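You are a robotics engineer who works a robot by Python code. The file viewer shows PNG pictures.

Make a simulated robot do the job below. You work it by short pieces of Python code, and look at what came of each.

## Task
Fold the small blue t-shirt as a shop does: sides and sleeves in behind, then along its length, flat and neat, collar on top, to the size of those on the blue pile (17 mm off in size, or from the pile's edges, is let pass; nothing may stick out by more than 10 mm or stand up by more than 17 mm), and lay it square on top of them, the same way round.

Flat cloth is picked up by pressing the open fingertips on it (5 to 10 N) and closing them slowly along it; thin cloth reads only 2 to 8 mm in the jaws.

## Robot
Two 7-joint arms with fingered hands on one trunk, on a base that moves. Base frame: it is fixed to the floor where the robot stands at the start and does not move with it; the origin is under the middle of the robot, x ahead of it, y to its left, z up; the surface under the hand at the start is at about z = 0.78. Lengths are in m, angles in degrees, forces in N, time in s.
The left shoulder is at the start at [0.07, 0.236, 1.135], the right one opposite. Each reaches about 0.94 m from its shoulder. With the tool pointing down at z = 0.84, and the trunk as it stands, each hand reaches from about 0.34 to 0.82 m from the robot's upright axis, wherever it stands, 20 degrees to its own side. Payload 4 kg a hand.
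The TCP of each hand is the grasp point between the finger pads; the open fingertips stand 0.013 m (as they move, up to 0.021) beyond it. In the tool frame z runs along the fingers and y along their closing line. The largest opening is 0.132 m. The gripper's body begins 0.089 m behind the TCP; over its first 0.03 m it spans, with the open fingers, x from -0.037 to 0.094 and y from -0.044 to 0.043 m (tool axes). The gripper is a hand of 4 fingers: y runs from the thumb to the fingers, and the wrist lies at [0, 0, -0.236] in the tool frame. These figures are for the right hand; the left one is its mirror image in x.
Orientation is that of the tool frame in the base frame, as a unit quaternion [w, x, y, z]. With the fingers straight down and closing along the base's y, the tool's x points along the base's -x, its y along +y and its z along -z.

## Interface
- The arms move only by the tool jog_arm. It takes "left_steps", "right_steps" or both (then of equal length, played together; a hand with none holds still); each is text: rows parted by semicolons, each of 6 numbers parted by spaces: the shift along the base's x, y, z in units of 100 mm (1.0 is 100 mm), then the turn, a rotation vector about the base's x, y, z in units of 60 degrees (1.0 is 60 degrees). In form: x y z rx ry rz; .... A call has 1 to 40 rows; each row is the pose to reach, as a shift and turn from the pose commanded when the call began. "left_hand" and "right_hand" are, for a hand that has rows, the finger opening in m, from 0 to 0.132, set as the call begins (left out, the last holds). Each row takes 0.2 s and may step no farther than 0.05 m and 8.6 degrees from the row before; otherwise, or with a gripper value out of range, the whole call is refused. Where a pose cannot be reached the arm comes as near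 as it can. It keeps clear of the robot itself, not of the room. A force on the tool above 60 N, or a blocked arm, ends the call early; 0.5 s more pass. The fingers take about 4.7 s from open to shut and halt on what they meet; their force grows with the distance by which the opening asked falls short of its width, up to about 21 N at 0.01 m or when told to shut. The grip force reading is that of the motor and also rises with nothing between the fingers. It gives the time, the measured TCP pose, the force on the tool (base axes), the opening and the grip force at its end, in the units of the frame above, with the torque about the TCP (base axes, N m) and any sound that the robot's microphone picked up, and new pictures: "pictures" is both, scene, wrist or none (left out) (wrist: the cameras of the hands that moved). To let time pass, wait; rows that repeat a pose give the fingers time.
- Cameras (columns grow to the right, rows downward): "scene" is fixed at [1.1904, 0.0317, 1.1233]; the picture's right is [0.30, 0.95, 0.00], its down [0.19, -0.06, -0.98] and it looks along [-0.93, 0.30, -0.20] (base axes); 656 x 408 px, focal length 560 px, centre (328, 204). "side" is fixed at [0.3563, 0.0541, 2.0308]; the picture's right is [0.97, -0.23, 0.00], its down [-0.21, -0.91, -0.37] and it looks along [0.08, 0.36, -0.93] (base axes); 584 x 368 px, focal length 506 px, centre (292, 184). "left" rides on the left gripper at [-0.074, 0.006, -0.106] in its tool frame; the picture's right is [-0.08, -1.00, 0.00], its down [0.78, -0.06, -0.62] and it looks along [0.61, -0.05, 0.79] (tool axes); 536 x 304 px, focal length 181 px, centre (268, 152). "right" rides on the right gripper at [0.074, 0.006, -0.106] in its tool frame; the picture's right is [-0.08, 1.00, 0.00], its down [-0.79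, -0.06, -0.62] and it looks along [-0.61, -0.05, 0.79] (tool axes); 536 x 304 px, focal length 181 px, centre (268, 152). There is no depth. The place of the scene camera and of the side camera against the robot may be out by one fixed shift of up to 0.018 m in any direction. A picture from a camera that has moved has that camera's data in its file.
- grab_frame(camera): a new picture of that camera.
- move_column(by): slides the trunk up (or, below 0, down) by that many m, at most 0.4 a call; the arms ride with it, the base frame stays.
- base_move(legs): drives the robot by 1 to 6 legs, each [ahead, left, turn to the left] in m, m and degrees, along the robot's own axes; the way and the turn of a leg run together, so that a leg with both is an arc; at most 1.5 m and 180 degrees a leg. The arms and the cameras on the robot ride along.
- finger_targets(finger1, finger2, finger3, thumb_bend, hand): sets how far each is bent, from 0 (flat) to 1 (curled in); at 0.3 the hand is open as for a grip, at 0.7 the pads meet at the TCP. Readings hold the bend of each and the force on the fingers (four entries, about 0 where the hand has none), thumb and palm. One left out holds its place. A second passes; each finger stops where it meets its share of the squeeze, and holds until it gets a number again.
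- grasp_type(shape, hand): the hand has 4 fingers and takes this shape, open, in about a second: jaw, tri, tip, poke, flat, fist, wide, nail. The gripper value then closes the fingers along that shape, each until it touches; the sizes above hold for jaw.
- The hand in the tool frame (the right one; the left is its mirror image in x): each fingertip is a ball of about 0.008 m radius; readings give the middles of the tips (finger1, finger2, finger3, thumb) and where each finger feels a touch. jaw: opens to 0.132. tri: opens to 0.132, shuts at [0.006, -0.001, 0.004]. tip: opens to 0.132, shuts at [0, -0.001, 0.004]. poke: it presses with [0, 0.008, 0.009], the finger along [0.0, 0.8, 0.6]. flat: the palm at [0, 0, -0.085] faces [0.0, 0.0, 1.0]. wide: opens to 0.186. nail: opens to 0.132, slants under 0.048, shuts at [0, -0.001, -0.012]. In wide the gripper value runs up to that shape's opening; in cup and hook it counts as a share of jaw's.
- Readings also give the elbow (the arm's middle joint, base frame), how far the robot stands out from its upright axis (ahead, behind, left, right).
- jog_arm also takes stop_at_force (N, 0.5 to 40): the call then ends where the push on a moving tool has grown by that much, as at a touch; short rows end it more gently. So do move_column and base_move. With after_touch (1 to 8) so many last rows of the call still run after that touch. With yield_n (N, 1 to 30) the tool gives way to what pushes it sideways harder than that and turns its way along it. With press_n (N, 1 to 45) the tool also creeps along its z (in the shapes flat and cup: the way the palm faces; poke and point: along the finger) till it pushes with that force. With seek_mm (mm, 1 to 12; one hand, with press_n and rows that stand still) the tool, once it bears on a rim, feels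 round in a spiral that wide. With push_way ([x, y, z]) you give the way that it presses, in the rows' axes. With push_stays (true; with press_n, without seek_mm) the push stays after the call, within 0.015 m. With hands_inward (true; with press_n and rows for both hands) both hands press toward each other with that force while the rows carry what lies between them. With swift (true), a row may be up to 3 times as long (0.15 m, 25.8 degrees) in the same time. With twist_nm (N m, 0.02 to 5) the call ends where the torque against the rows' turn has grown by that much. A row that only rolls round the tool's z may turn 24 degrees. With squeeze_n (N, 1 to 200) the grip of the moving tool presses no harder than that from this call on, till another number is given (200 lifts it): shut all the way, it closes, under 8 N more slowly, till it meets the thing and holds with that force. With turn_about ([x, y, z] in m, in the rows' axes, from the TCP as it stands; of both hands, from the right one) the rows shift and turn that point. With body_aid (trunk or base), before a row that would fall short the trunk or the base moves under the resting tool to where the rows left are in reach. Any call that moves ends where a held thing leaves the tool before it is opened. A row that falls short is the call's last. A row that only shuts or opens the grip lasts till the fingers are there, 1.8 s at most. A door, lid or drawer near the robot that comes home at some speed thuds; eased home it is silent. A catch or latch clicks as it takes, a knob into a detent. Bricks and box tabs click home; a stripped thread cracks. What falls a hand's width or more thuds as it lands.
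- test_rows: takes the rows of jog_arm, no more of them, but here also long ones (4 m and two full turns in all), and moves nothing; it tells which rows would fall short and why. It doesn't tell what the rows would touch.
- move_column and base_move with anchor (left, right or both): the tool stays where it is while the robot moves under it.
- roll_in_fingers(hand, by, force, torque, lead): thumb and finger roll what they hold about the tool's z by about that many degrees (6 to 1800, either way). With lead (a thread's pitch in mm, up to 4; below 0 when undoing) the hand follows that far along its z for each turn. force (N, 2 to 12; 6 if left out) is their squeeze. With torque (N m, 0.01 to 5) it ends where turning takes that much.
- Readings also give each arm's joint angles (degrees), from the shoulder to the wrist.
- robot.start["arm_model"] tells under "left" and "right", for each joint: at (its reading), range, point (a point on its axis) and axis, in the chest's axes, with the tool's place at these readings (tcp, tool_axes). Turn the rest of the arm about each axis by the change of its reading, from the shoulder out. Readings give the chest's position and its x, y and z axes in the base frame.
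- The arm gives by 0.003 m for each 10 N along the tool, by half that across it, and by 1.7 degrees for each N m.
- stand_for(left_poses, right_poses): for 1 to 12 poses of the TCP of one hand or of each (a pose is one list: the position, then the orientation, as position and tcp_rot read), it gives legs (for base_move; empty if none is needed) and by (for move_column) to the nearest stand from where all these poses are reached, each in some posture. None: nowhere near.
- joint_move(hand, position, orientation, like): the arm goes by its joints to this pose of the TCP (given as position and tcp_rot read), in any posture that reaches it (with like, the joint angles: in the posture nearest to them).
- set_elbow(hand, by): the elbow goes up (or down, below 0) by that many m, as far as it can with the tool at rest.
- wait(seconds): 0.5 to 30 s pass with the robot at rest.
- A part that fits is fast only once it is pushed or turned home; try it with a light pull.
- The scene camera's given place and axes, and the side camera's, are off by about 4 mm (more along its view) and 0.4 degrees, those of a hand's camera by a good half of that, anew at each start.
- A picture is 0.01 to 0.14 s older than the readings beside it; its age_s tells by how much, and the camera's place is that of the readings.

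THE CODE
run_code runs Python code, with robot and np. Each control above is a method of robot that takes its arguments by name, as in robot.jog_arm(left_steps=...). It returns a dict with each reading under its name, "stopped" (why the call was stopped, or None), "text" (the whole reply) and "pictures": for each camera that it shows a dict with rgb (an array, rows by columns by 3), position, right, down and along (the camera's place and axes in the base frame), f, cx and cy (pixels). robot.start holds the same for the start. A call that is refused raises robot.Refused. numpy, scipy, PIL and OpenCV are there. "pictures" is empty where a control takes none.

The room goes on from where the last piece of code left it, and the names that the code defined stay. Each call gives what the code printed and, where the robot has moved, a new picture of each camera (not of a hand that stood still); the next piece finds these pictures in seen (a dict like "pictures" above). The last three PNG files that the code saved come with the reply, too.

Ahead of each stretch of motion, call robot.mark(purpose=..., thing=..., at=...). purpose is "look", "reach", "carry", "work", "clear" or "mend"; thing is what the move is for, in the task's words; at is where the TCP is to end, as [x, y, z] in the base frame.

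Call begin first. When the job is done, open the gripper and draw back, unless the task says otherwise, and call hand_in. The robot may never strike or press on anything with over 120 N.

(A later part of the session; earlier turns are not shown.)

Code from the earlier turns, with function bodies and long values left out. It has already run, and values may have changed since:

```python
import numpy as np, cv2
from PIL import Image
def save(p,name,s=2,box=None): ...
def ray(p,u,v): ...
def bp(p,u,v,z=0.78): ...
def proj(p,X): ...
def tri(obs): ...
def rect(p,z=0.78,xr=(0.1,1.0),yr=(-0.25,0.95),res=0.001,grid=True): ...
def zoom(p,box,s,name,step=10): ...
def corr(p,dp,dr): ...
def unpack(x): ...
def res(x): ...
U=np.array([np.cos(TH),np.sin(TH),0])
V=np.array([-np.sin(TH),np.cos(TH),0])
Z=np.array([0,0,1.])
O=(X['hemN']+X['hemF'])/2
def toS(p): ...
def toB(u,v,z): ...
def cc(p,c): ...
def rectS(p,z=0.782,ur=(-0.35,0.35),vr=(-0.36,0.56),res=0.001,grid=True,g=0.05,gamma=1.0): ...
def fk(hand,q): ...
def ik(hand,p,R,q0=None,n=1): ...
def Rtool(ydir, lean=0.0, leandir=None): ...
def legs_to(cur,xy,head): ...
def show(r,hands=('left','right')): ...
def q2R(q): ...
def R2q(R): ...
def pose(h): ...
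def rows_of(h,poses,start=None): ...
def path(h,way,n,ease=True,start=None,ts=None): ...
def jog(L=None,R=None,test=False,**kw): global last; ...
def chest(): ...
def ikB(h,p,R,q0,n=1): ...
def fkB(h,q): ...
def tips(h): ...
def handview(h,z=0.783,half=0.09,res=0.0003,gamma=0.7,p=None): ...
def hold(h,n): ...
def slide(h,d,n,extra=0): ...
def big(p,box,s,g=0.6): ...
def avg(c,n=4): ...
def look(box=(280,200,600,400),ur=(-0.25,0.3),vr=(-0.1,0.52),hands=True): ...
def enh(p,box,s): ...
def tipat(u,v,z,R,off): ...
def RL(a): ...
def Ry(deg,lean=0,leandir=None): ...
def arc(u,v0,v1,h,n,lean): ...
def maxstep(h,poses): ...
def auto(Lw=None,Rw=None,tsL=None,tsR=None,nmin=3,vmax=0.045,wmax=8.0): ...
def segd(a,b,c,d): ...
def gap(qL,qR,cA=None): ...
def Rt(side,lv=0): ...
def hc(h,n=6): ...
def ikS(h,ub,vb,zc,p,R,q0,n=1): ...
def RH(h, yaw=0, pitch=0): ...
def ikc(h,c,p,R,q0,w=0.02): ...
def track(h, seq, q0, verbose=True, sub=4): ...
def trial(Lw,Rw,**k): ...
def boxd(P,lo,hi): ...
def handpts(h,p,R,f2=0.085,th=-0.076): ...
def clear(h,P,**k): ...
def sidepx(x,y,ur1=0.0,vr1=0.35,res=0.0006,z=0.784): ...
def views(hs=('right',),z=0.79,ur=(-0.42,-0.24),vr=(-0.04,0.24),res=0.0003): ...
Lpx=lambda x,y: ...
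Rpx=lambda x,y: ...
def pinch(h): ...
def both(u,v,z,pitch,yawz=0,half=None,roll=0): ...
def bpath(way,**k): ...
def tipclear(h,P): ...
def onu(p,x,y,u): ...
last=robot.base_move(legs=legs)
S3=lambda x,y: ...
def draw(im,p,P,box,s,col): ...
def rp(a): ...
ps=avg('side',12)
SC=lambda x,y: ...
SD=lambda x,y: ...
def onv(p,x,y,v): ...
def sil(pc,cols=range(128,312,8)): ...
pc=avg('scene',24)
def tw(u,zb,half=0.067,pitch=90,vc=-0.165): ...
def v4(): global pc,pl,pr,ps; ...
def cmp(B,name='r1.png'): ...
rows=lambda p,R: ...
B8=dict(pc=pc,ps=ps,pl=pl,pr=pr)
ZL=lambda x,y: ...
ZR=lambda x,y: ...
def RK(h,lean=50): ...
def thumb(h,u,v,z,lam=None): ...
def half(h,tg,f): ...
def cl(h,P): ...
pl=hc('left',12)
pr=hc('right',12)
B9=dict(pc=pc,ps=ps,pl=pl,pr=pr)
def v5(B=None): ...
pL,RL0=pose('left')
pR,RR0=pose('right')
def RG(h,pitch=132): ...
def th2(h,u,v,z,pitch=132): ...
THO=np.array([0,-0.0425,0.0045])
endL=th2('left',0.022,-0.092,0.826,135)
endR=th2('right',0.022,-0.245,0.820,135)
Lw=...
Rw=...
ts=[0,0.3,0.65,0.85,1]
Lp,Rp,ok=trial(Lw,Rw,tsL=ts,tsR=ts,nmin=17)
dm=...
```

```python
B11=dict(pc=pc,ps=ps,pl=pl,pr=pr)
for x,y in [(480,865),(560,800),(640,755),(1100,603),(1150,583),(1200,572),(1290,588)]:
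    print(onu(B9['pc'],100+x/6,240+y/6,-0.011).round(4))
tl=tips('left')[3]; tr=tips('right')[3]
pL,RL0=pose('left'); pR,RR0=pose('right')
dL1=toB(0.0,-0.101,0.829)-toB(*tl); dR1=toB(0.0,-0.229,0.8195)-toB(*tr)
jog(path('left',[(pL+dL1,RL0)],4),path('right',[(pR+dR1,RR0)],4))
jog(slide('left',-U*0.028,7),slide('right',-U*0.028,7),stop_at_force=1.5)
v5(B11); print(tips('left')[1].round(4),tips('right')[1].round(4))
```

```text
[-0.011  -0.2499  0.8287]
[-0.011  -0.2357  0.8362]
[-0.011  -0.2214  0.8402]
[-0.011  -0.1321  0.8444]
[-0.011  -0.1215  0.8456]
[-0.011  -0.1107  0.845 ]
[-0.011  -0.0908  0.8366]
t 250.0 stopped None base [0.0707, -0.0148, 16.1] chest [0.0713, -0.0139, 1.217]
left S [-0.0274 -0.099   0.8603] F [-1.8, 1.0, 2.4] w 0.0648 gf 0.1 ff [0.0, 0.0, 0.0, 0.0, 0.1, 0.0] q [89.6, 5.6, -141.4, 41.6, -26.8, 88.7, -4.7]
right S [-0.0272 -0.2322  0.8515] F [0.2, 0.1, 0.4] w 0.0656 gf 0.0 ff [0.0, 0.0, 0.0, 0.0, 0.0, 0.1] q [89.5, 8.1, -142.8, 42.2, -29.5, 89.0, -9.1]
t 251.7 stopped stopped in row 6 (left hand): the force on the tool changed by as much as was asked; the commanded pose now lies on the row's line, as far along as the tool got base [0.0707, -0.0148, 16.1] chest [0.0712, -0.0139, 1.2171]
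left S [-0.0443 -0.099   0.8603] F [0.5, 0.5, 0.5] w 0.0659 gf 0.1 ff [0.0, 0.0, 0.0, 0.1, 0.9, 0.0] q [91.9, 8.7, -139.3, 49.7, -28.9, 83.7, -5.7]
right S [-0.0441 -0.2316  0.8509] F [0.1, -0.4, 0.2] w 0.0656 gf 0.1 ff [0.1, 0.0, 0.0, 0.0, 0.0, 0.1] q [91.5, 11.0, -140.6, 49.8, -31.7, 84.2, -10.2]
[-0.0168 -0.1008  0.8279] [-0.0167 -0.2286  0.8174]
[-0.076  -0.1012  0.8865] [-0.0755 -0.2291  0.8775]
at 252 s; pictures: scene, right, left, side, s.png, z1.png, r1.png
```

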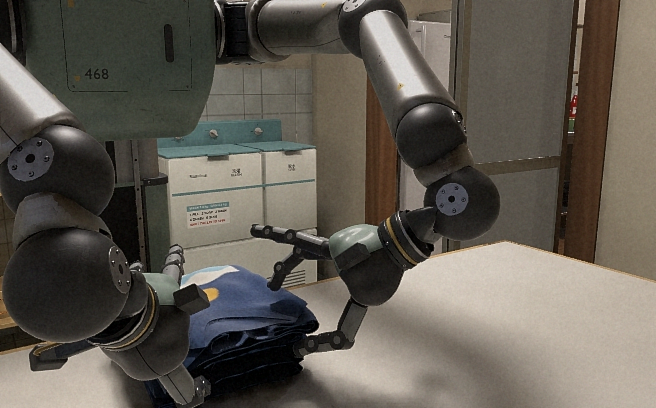

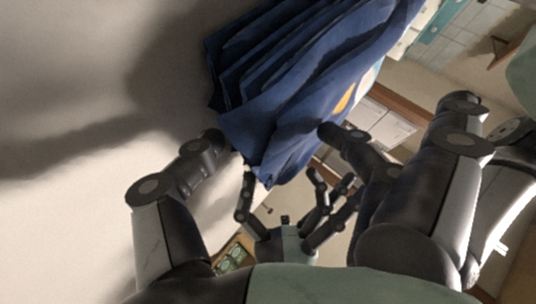

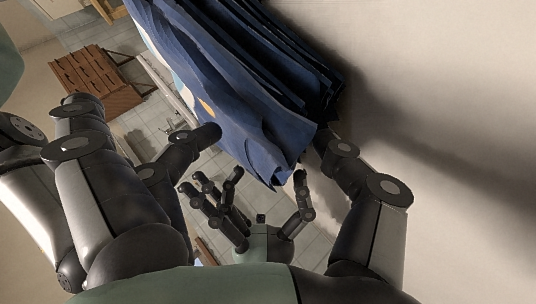

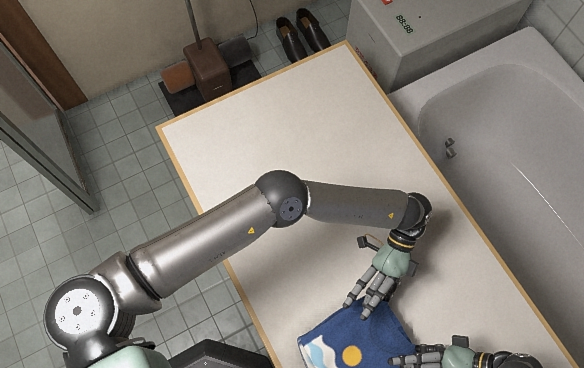

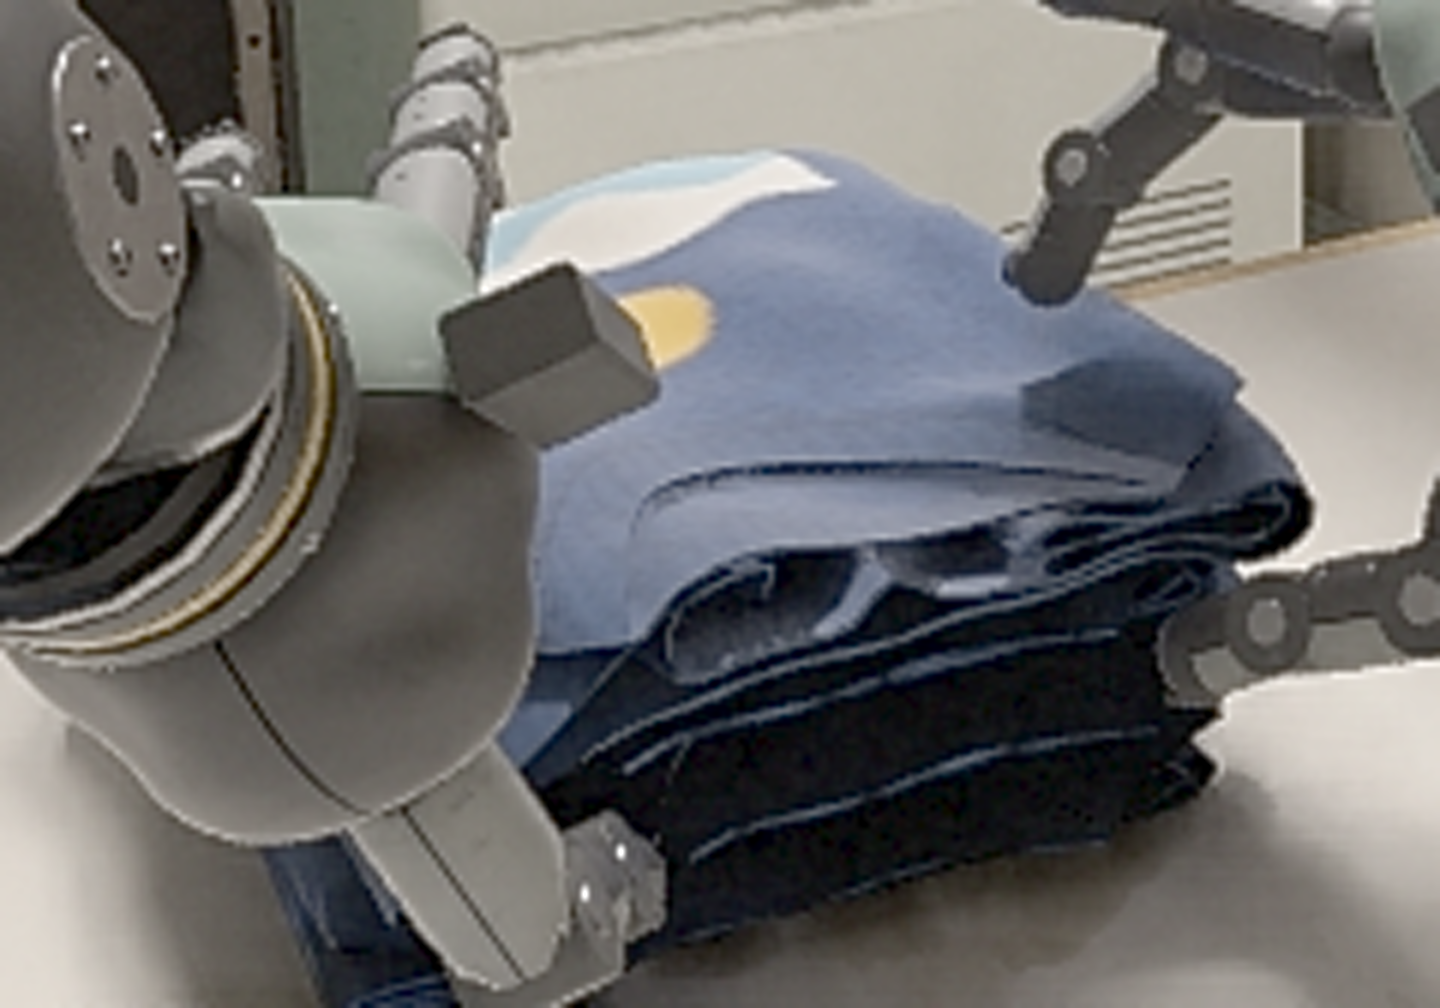

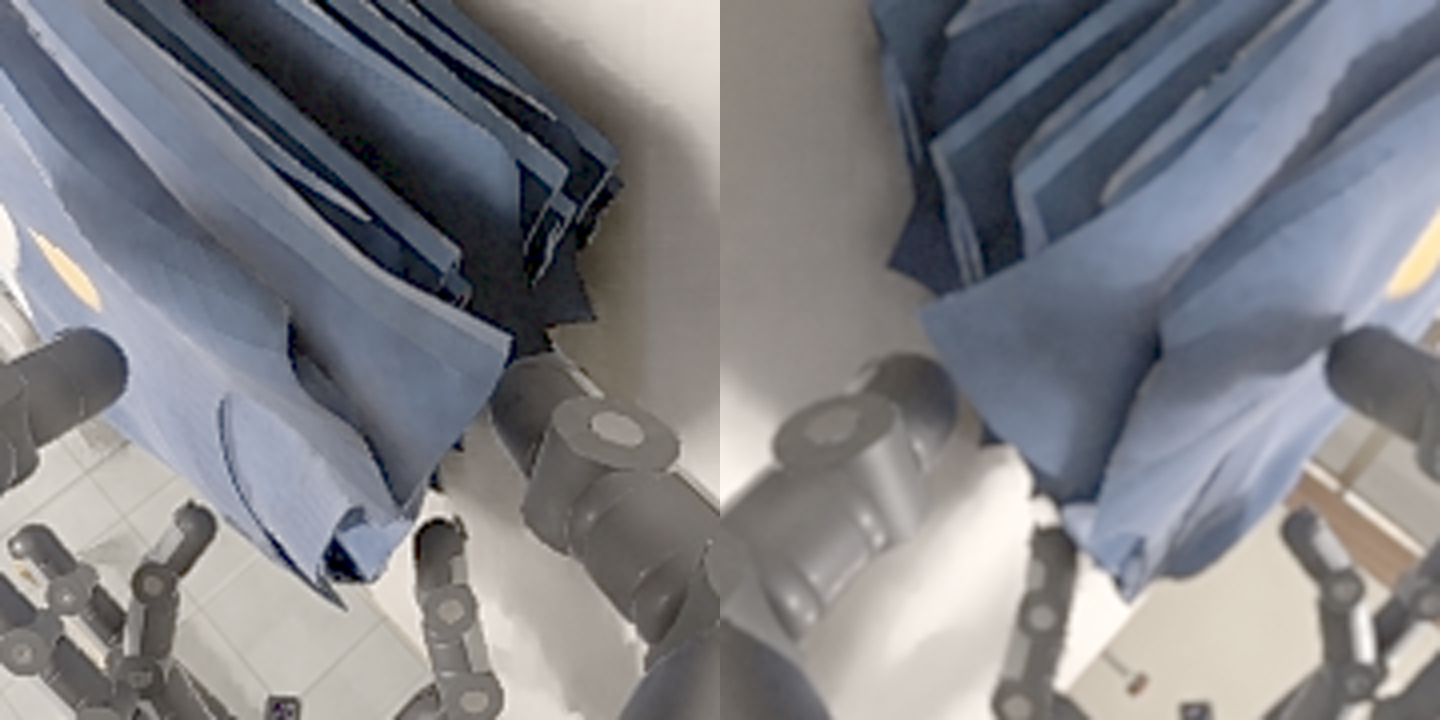

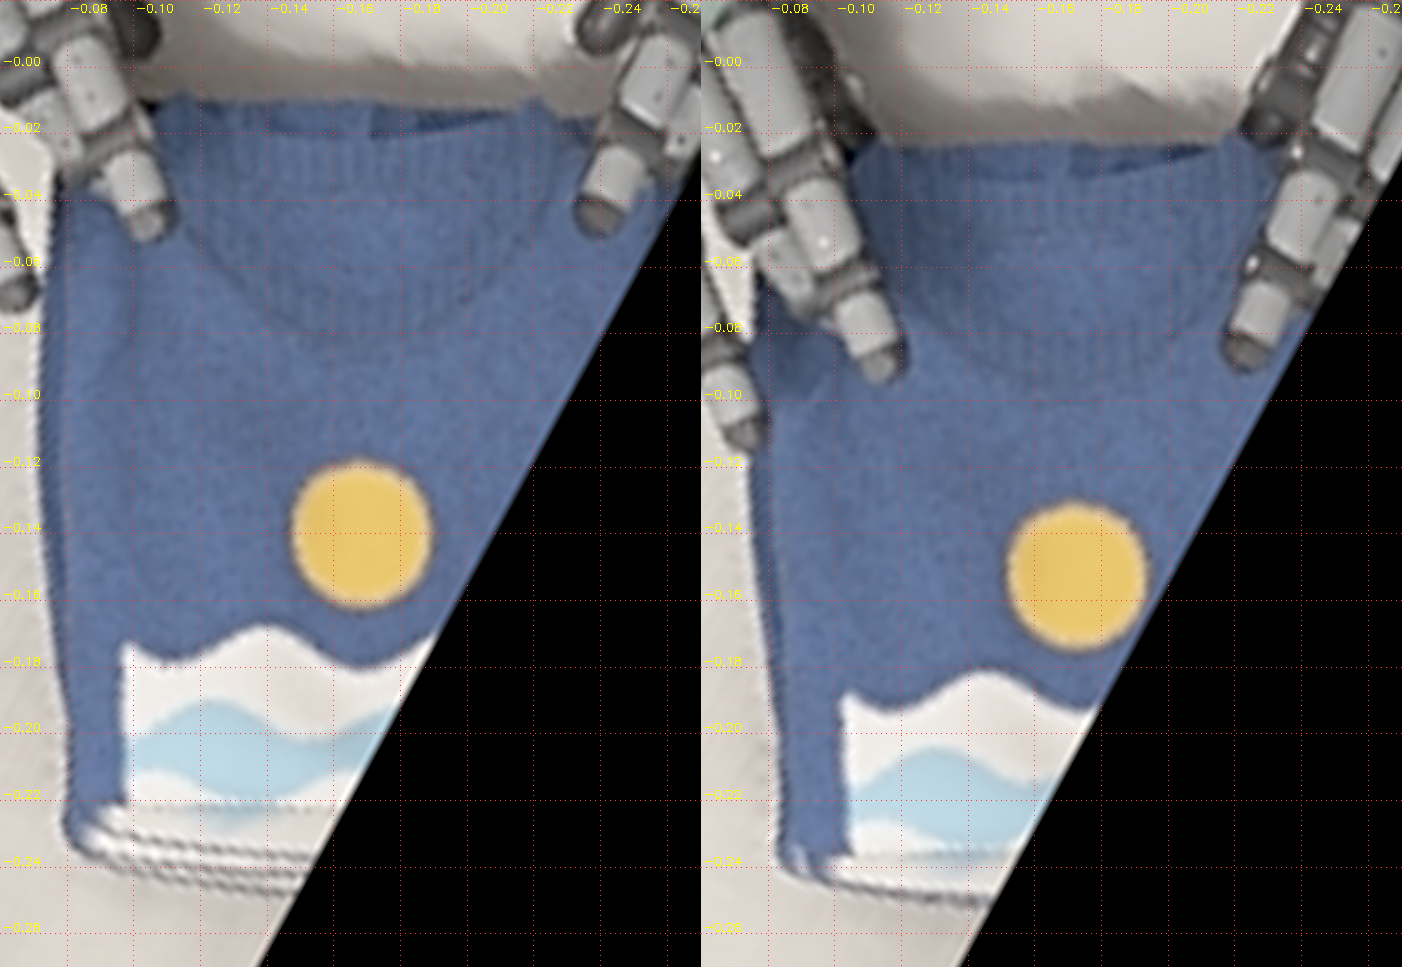

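```python
B12=dict(pc=avg('scene',24),ps=avg('side',16),pl=hc('left',12),pr=hc('right',12))
def enh2(p,box,s,top=90,g=0.55):
    im=p['rgb'][box[1]:box[3],box[0]:box[2]].astype(float); im=(np.clip(im/top,0,1)**g*255).astype(np.uint8)
    return cv2.resize(im,None,fx=s,fy=s,interpolation=cv2.INTER_CUBIC)
box=(135,315,335,408)
def grid(im,box,s,step=10):
    im=im.copy()
    for u in range((box[0]//step+1)*step,box[2],step):
        c=int((u-box[0])*s); im[::6,c]=(255,60,60); cv2.putText(im,str(u),(c+1,10),0,0.35,(255,0,0),1)
    for v in range((box[1]//step+1)*step,box[3],step):
        r=int((v-box[1])*s); im[r,::6]=(255,60,60); cv2.putText(im,str(v),(1,r-1),0,0.35,(255,0,0),1)
    return im
Image.fromarray(np.vstack([grid(enh2(p,box,7),box,7) for p in (B11['pc'],B12['pc'])])).save('s.png')
def sideview(p,v,ur=(-0.29,0.03),zr=(0.77,0.89),res=0.00025,top=110):
    us=np.arange(ur[0],ur[1],res); zs=np.arange(zr[1],zr[0],-res); Zz,Uu=np.meshgrid(zs,us,indexing='ij')
    W=O+Uu[...,None]*U+v*V+Zz[...,None]*Z; uv=proj(p,W).astype(np.float32)-0.5
    im=cv2.remap(np.ascontiguousarray(p['rgb']),uv[...,0],uv[...,1],cv2.INTER_CUBIC).astype(float)
    im=(np.clip(im/top,0,1)**0.55*255).astype(np.uint8)
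    for x in np.arange(np.ceil(ur[0]/0.02)*0.02,ur[1],0.02):
        c=int((x-ur[0])/res); im[::6,c]=(255,60,60); cv2.putText(im,'%.2f'%x,(c+1,10),0,0.35,(255,0,0),1)
    for z in np.arange(0.78,zr[1],0.02):
        r=int((zr[1]-z)/res); im[r,::6]=(255,60,60); cv2.putText(im,'%.2f'%z,(1,r-1),0,0.35,(255,0,0),1)
    return im
Image.fromarray(np.vstack([sideview(B['pl'],-0.08) for B in (B8,B11,B12)])).save('a.png')
Image.fromarray(np.vstack([sideview(B['pr'],-0.256,top=140) for B in (B8,B11,B12)])).save('b.png')
```

```text
at 252 s; pictures: s.png, a.png, b.png
```

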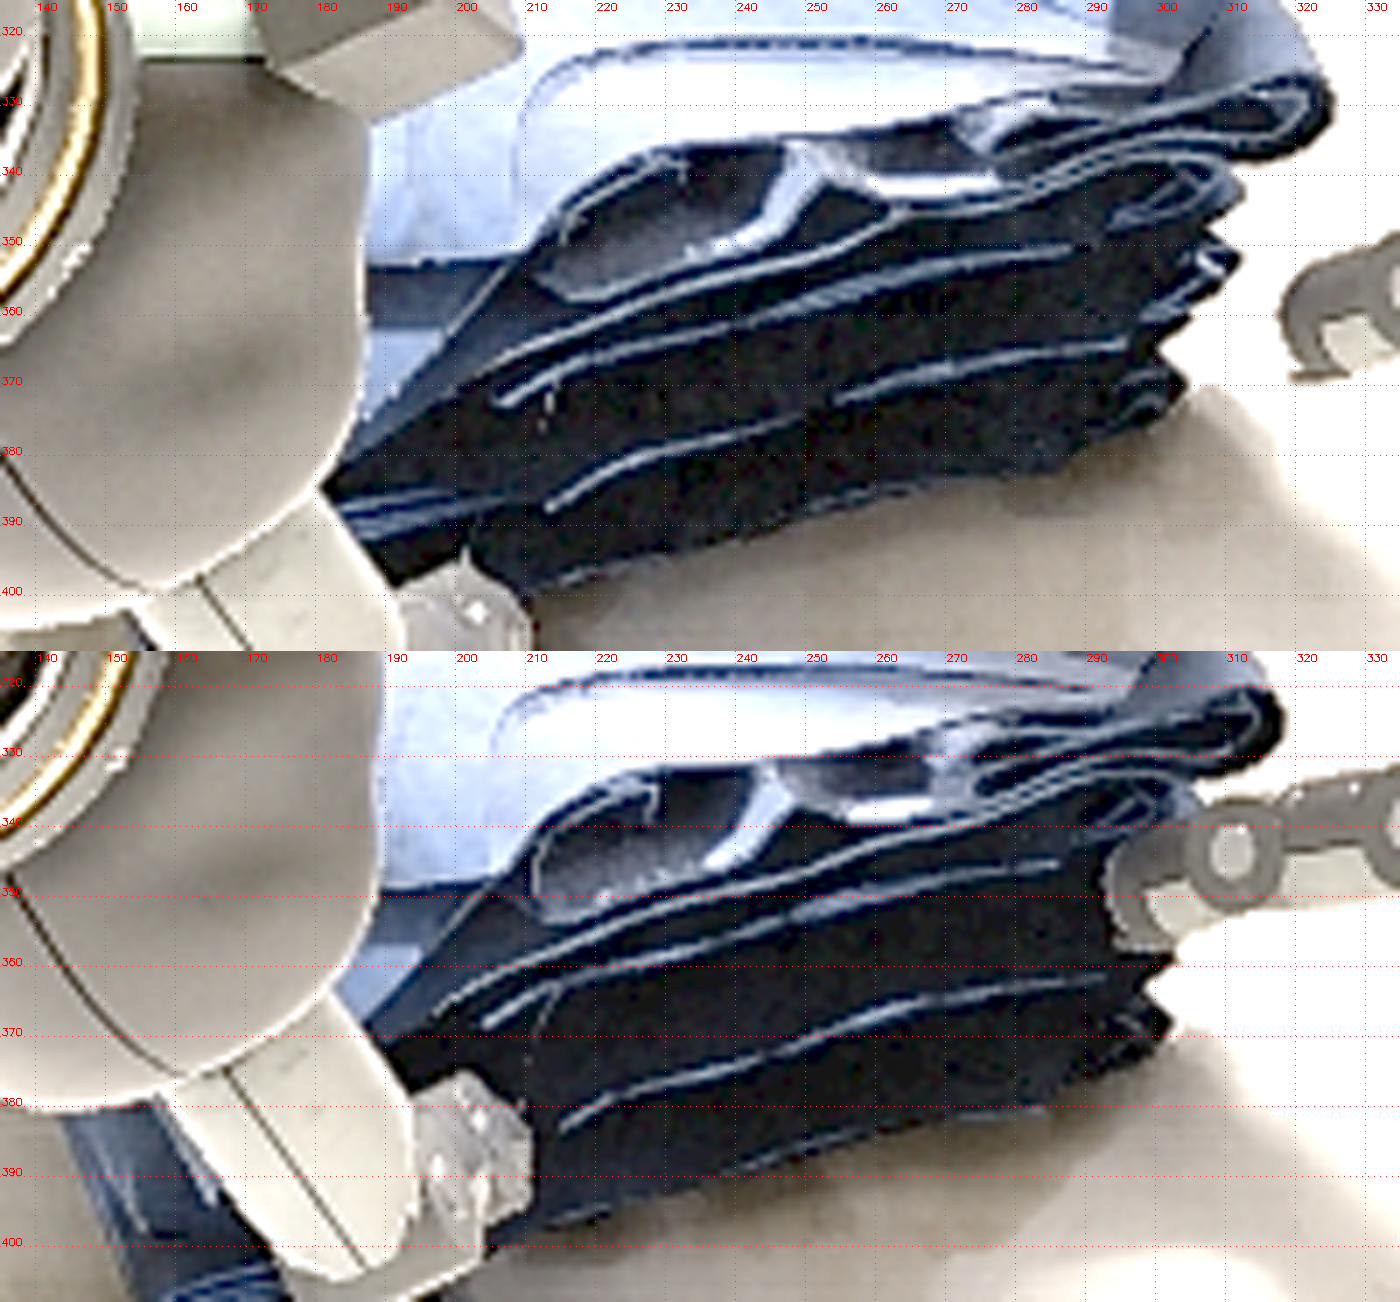

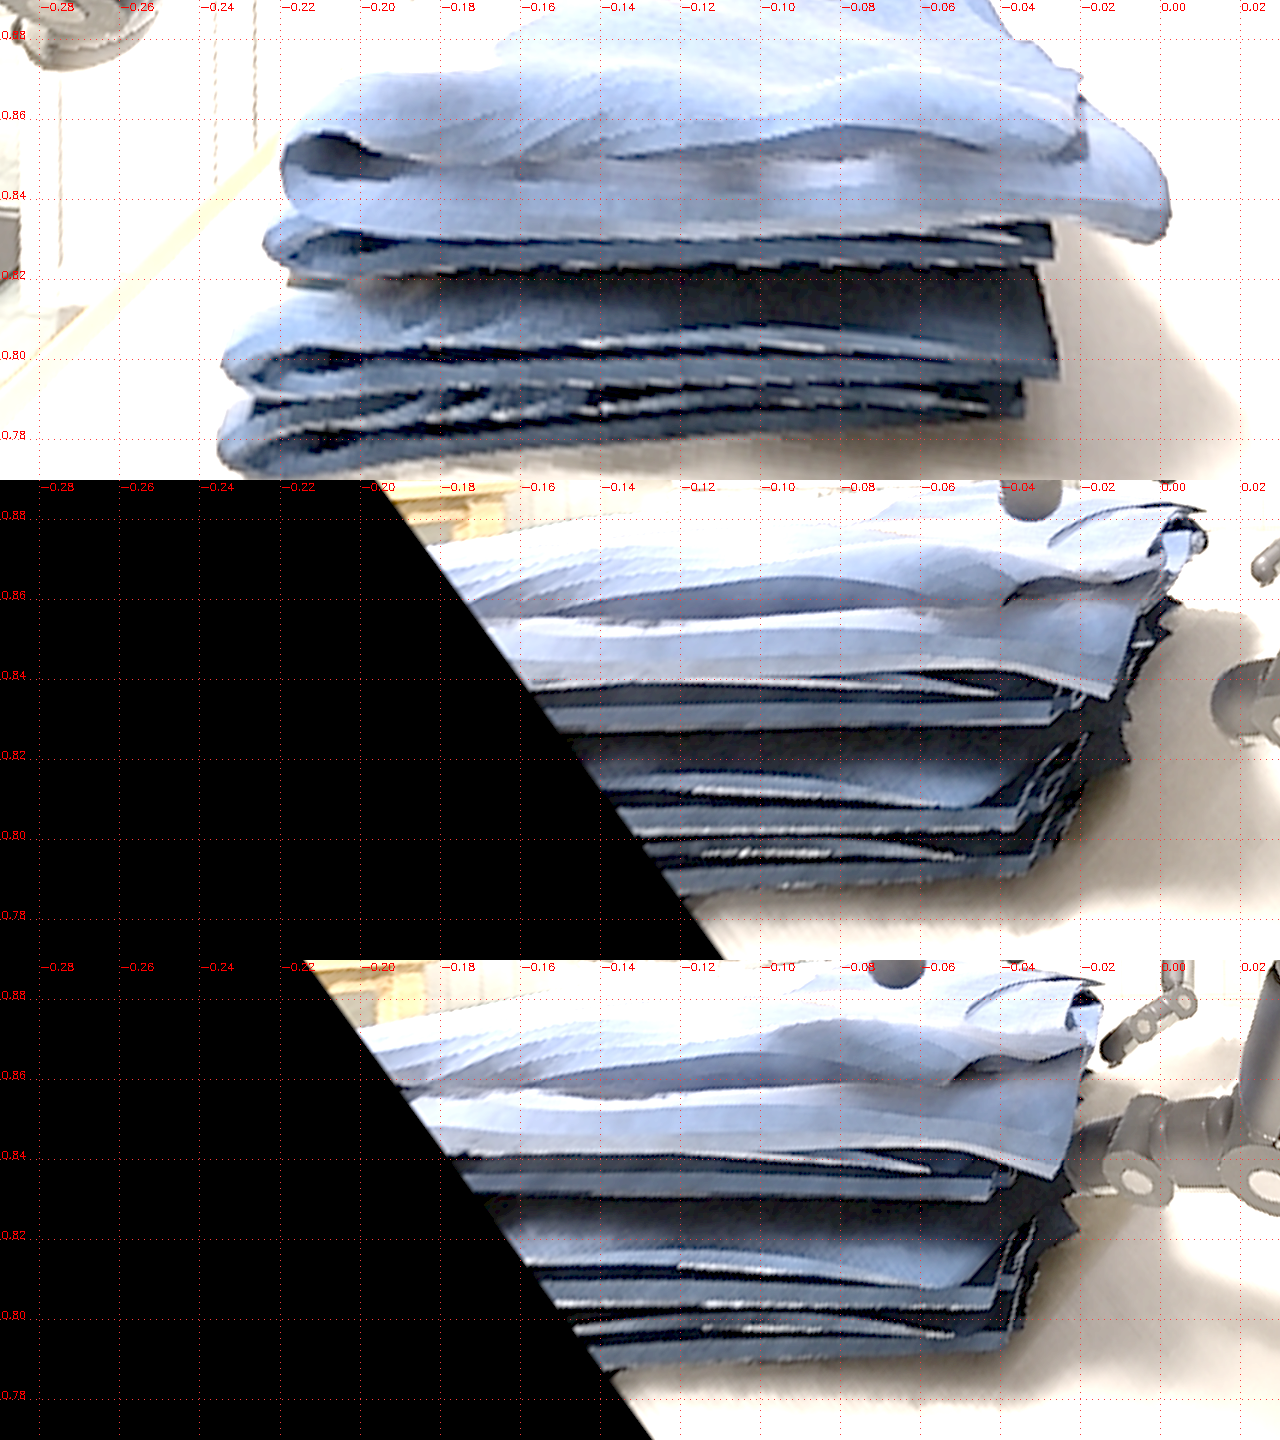

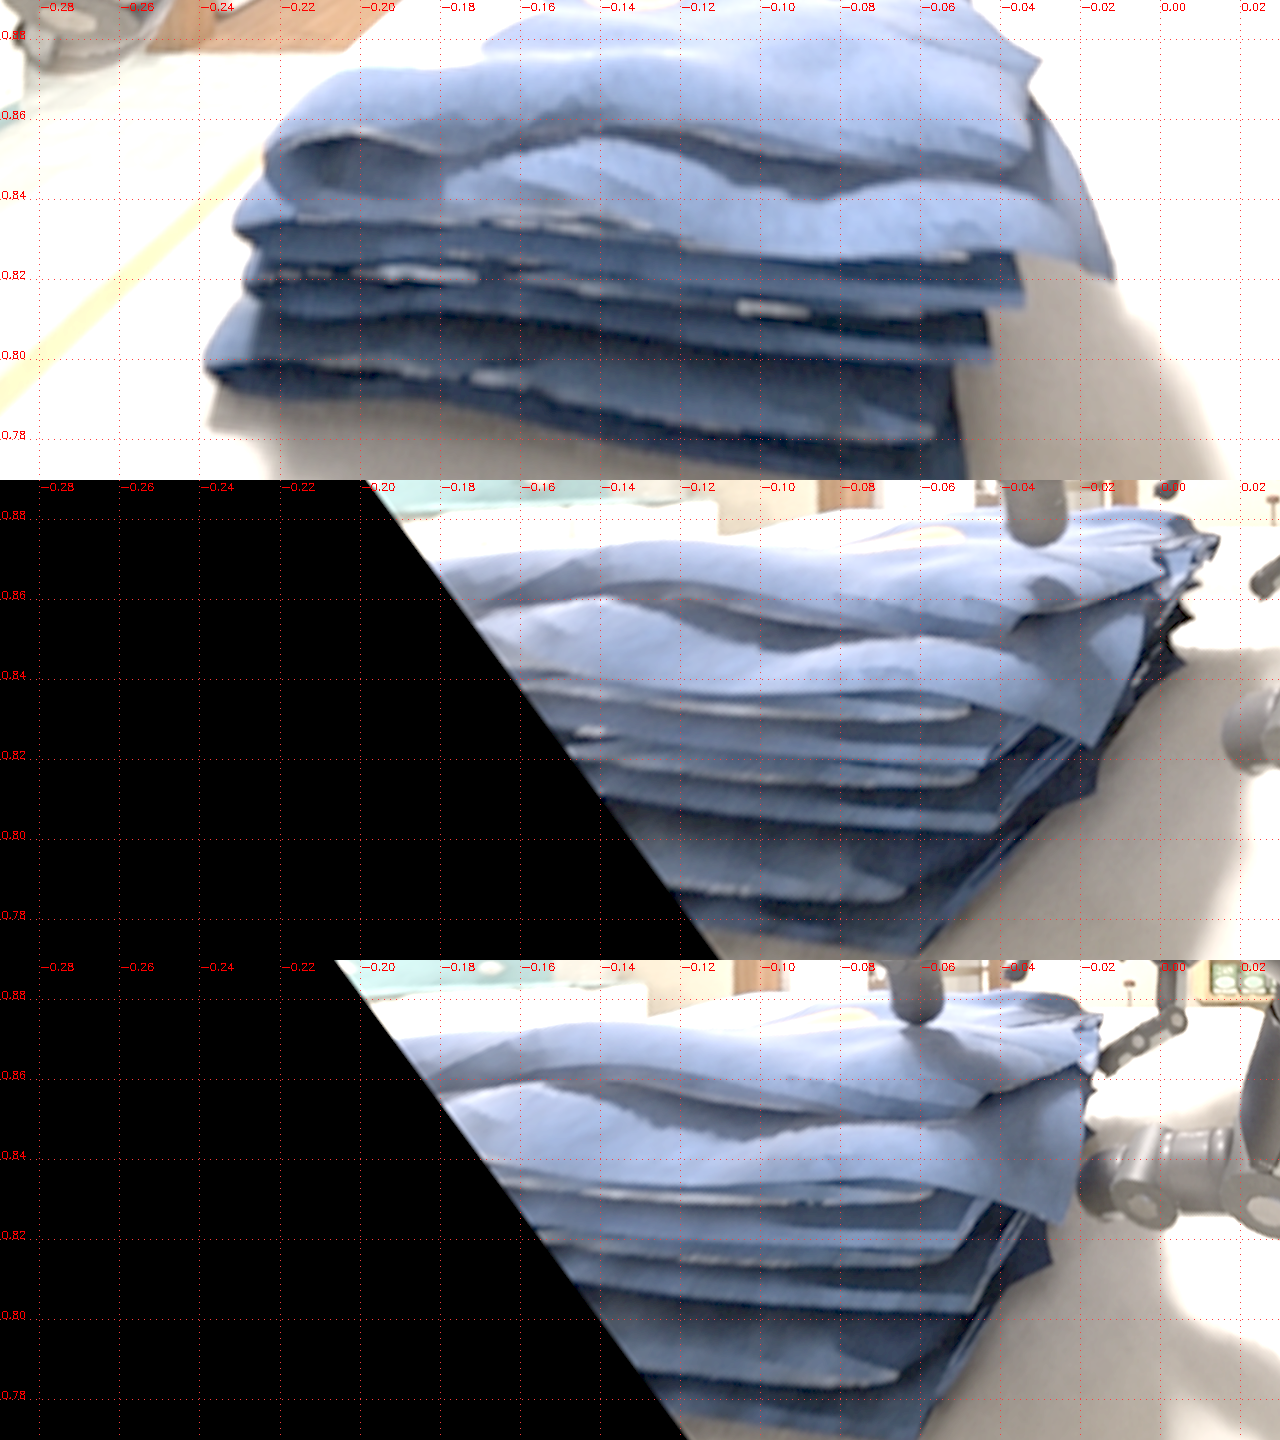

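```python
pL,RL0=pose('left'); pR,RR0=pose('right')
YO=0.0235
def tj(h,u,v,z,pitch):   # pose by the thumb ball at an opening of 0.028
    return tipat(u,v,z,RH(h,32,pitch),[0,-YO,0.004])
hovL=tj('left',-0.2015,-0.103,0.895,81); hovR=tj('right',-0.2005,-0.233,0.895,81)
robot.mark(purpose='mend',thing='small blue t-shirt',at=list(tj('right',-0.2,-0.233,0.862,81)[0]))
jog(path('left',[(pL+U*0.022,RL0),(pL+U*0.032+Z*0.03,rp(-6)@RL0)],6),path('right',[(pR+U*0.022,RR0),(pR+U*0.032+Z*0.036,rp(-6)@RR0)],6))
Lw=[(toB(-0.03,-0.095,0.93),RH('left',32,115)),(toB(-0.14,-0.098,0.925),RH('left',32,94)),hovL]
Rw=[(toB(-0.03,-0.24,0.93),RH('right',32,115)),(toB(-0.14,-0.238,0.925),RH('right',32,94)),hovR]
Lp,Rp,ok=trial(Lw,Rw,nmin=12)
dm=min(boxd(handpts(h,p,R,f2=0.04,th=-0.043 if i<6 else -0.025),np.array([-0.24,-0.272,0.78]),np.array([-0.018,-0.075,0.870])).min()-0.012 for h,P in(('left',Lp),('right',Rp)) for i,(p,R) in enumerate(P)); print(dm)
if ok and dm>0.003 and not last['stopped']:
    jog(Lp,Rp,left_hand=0.028,right_hand=0.028)
    print(tips('left')[[1,3]].round(4),tips('right')[[1,3]].round(4))
    v4(); cmp(B12)
    Image.fromarray(np.vstack([sideview(pl,-0.082,top=130),sideview(pr,-0.258,top=160)])).save('z1.png')
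```

```text
t 253.5 stopped None base [0.0707, -0.0147, 16.1] chest [0.0714, -0.0138, 1.217]
left S [-0.0111 -0.0989  0.8904] F [0.3, -0.2, -0.4] w 0.0659 gf 0.1 ff [0.0, 0.0, 0.0, 0.2, 0.1, 0.1] q [95.6, 8.0, -139.7, 48.1, -28.1, 83.0, -6.1]
right S [-0.0115 -0.2312  0.8877] F [0.3, -0.2, 0.0] w 0.0656 gf 0.1 ff [0.0, 0.1, 0.0, 0.0, 0.0, 0.1] q [96.4, 11.3, -140.3, 50.3, -31.6, 82.3, -10.7]
12 ['every row is in reach']
0.012271191250400128
t 256.8 stopped None base [0.0706, -0.0148, 16.1] chest [0.0698, -0.0144, 1.2181]
left S [-0.2265 -0.1008  0.895 ] F [2.2, -1.3, -2.9] w 0.0273 gf 0.1 ff [0.0, 0.0, 0.0, 0.1, 0.0, 0.0] q [105.0, 49.1, -123.5, 139.8, -33.8, -13.3, -14.5]
right S [-0.2232 -0.2355  0.8948] F [0.4, 0.0, 0.1] w 0.0267 gf 0.1 ff [0.0, 0.1, 0.1, 0.0, 0.1, 0.0] q [105.4, 56.3, -123.8, 140.7, -36.4, -11.1, -18.3]
[[-0.2477 -0.1035  0.8871]
 [-0.203  -0.1031  0.8947]] [[-0.2445 -0.2329  0.8882]
 [-0.2001 -0.2331  0.8946]]
at 257 s; pictures: scene, right, left, side, s.png, r1.png, z1.png
```

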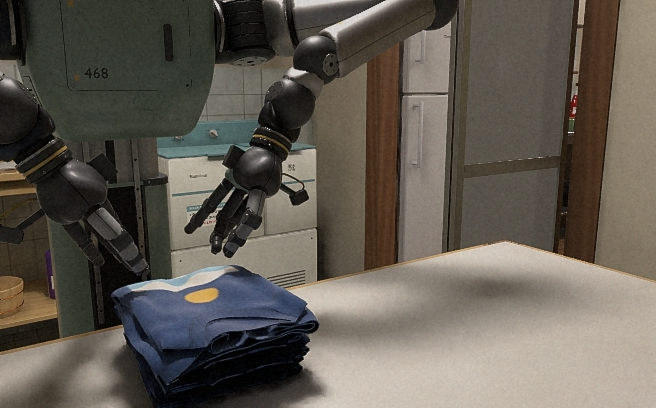

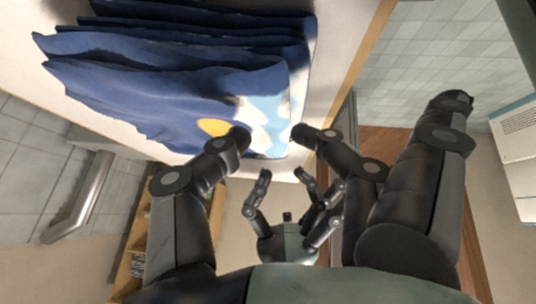

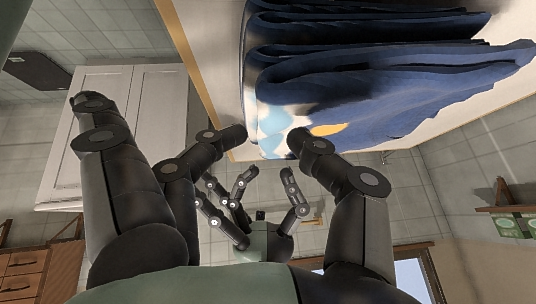

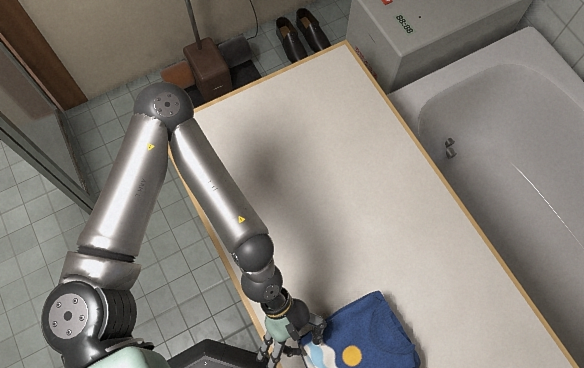

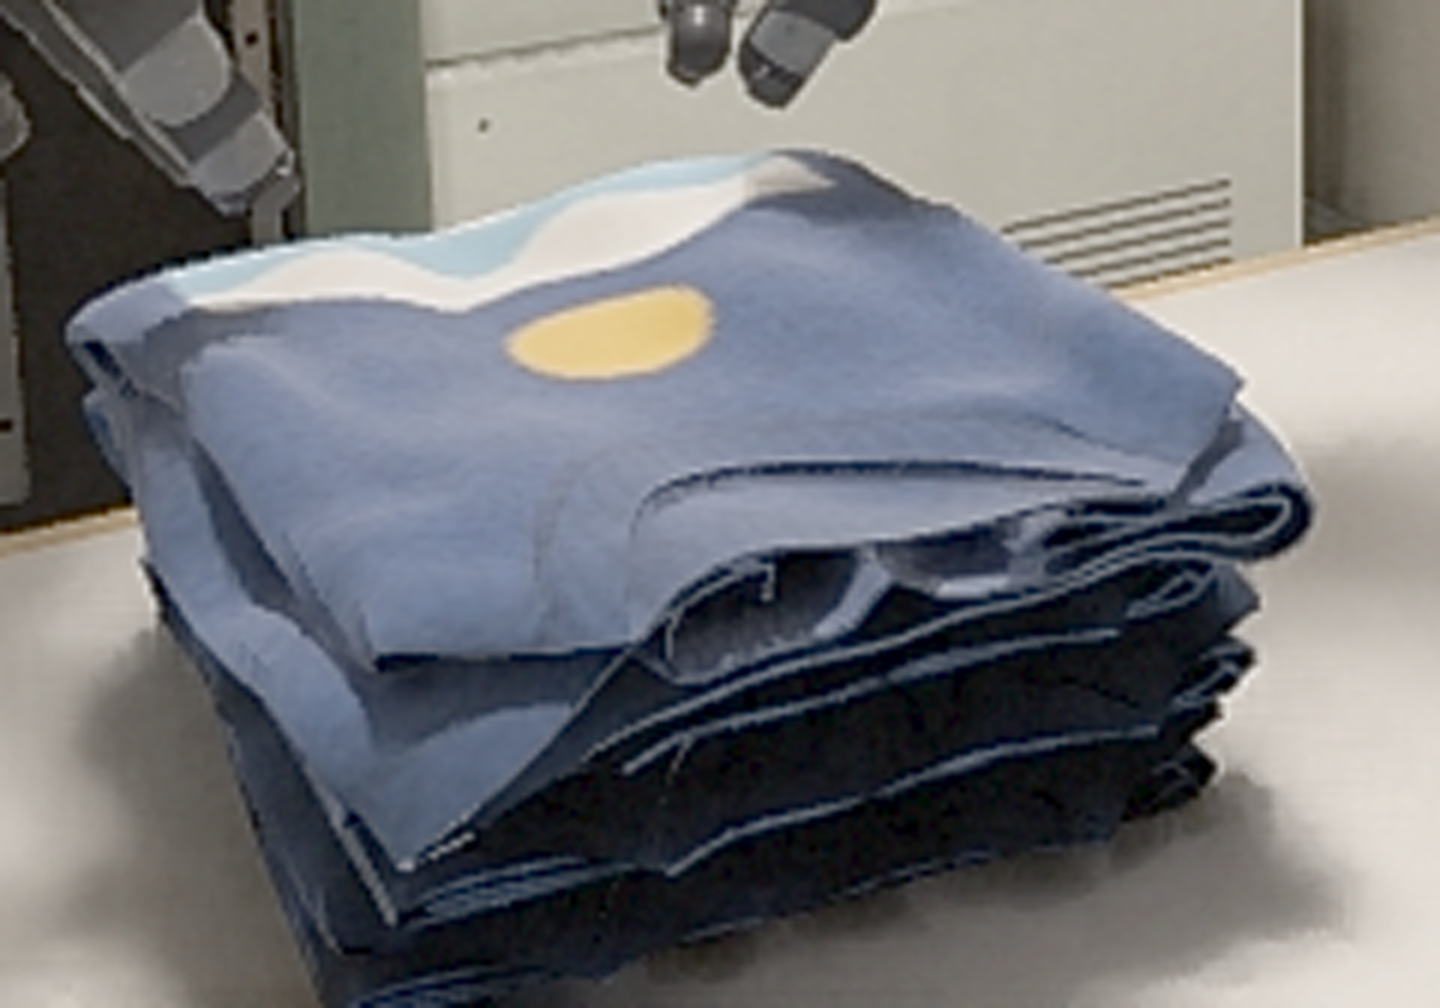

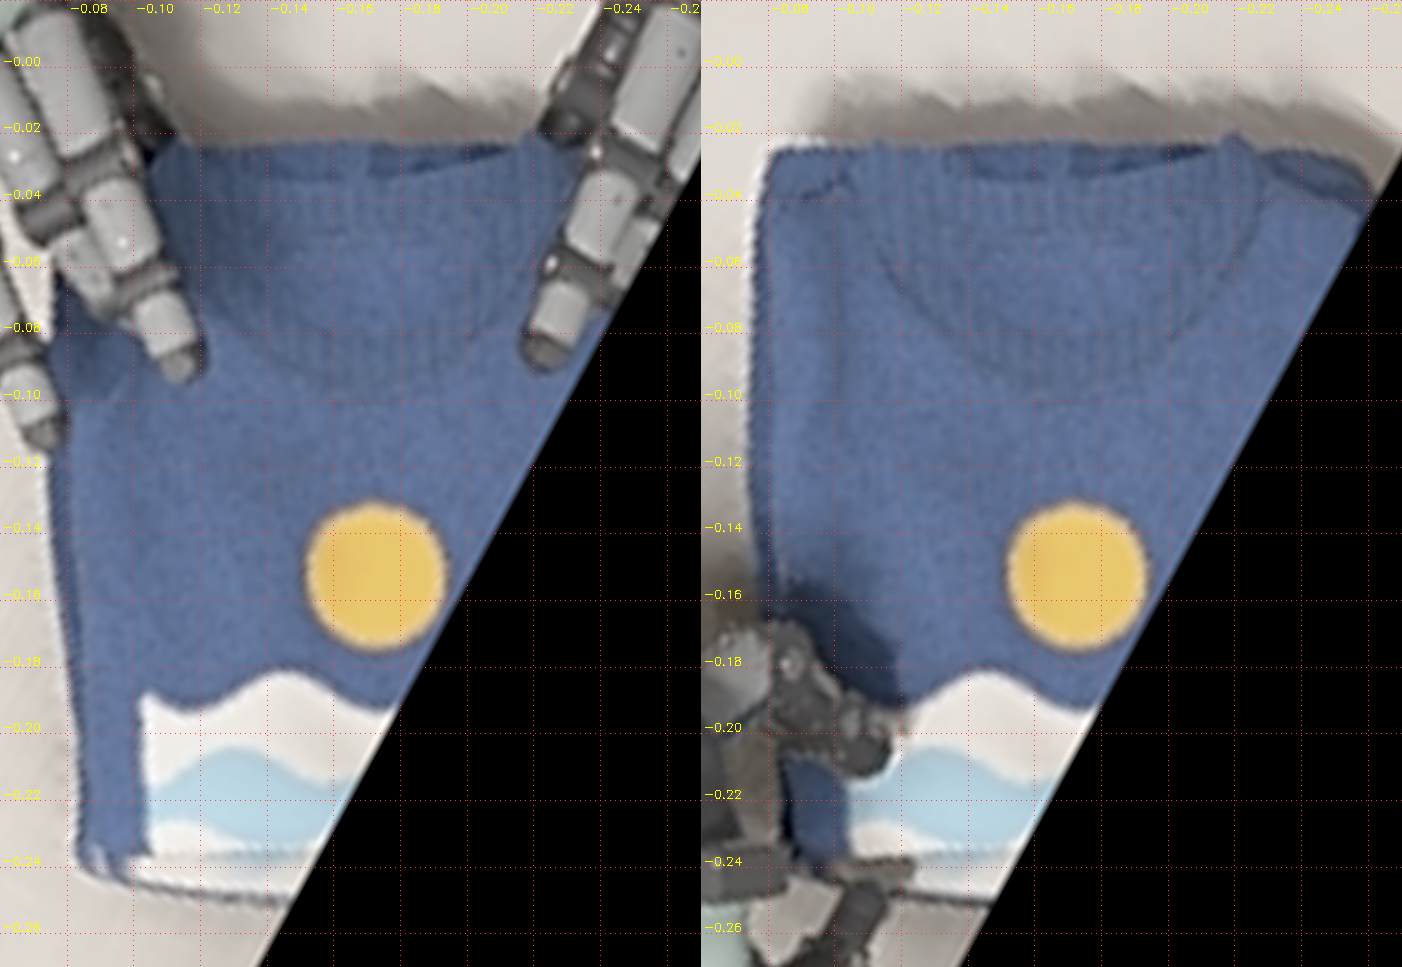

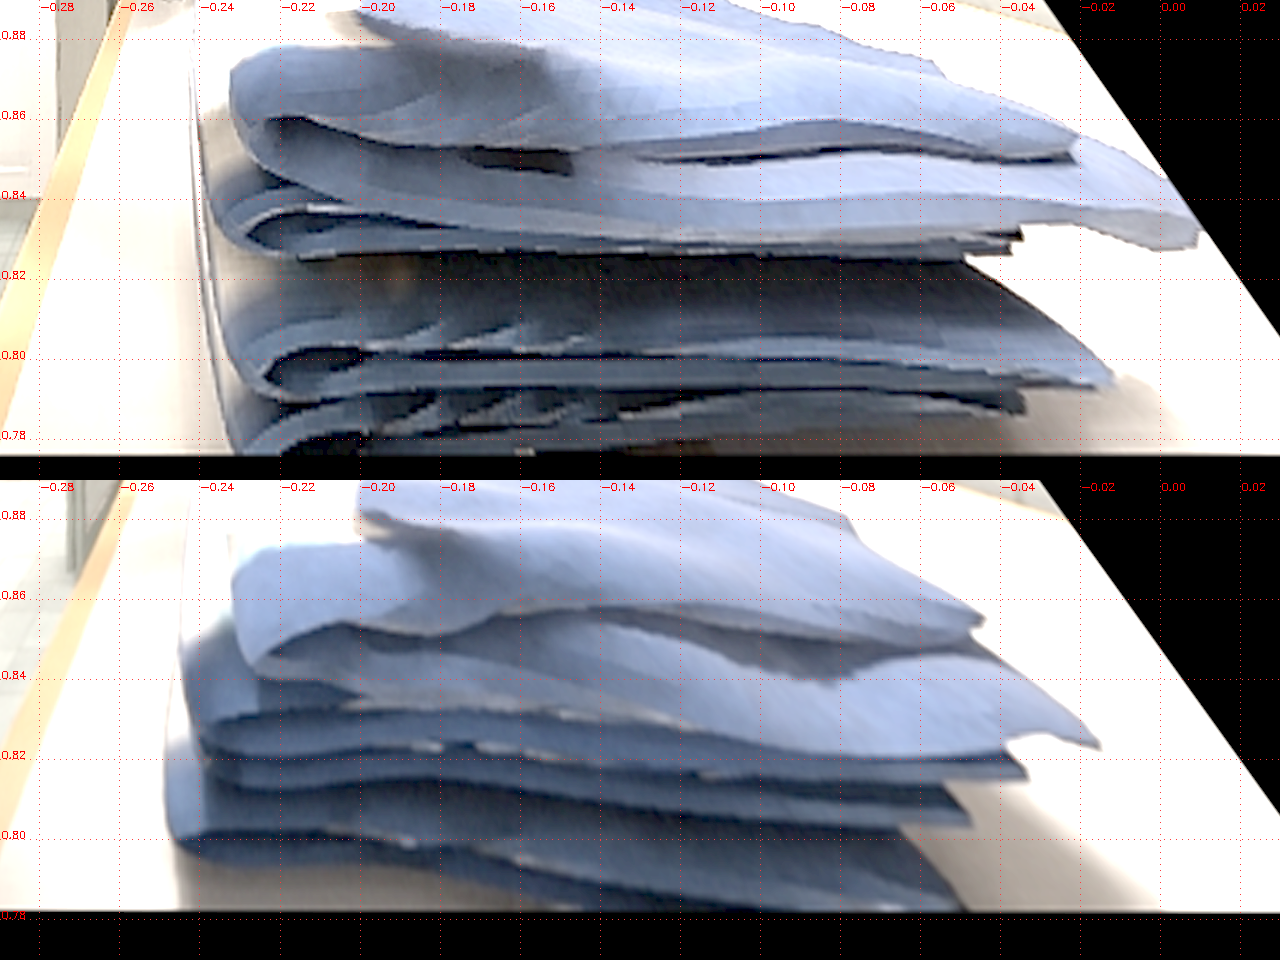

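```python
for h in ('left','right'):
    print(h, pose(h)); print(np.round(tips(h),4))
v4()
```

```text
left (array([0.4068, 0.1384, 0.895 ]), array([[ 0.15100089, -0.95104746,  0.26964323],
       [-0.8351483 , -0.26867287, -0.4799398 ],
       [ 0.52889135, -0.15272075, -0.8348355 ]]))
[[-0.3247 -0.0761  0.8754]
 [-0.2477 -0.1035  0.8871]
 [-0.3268 -0.1164  0.8995]
 [-0.203  -0.1031  0.8947]]
right (array([0.4464, 0.0096, 0.8948]), array([[ 0.30655579, -0.95166872, -0.01871366],
       [-0.79405366, -0.26652656,  0.5462988 ],
       [-0.52488316, -0.15261141, -0.83738129]]))
[[-0.3223 -0.2603  0.8751]
 [-0.2445 -0.2329  0.8882]
 [-0.3282 -0.2223  0.901 ]
 [-0.2001 -0.2331  0.8946]]
at 257 s; pictures: s.png, r1.png, z1.png
```

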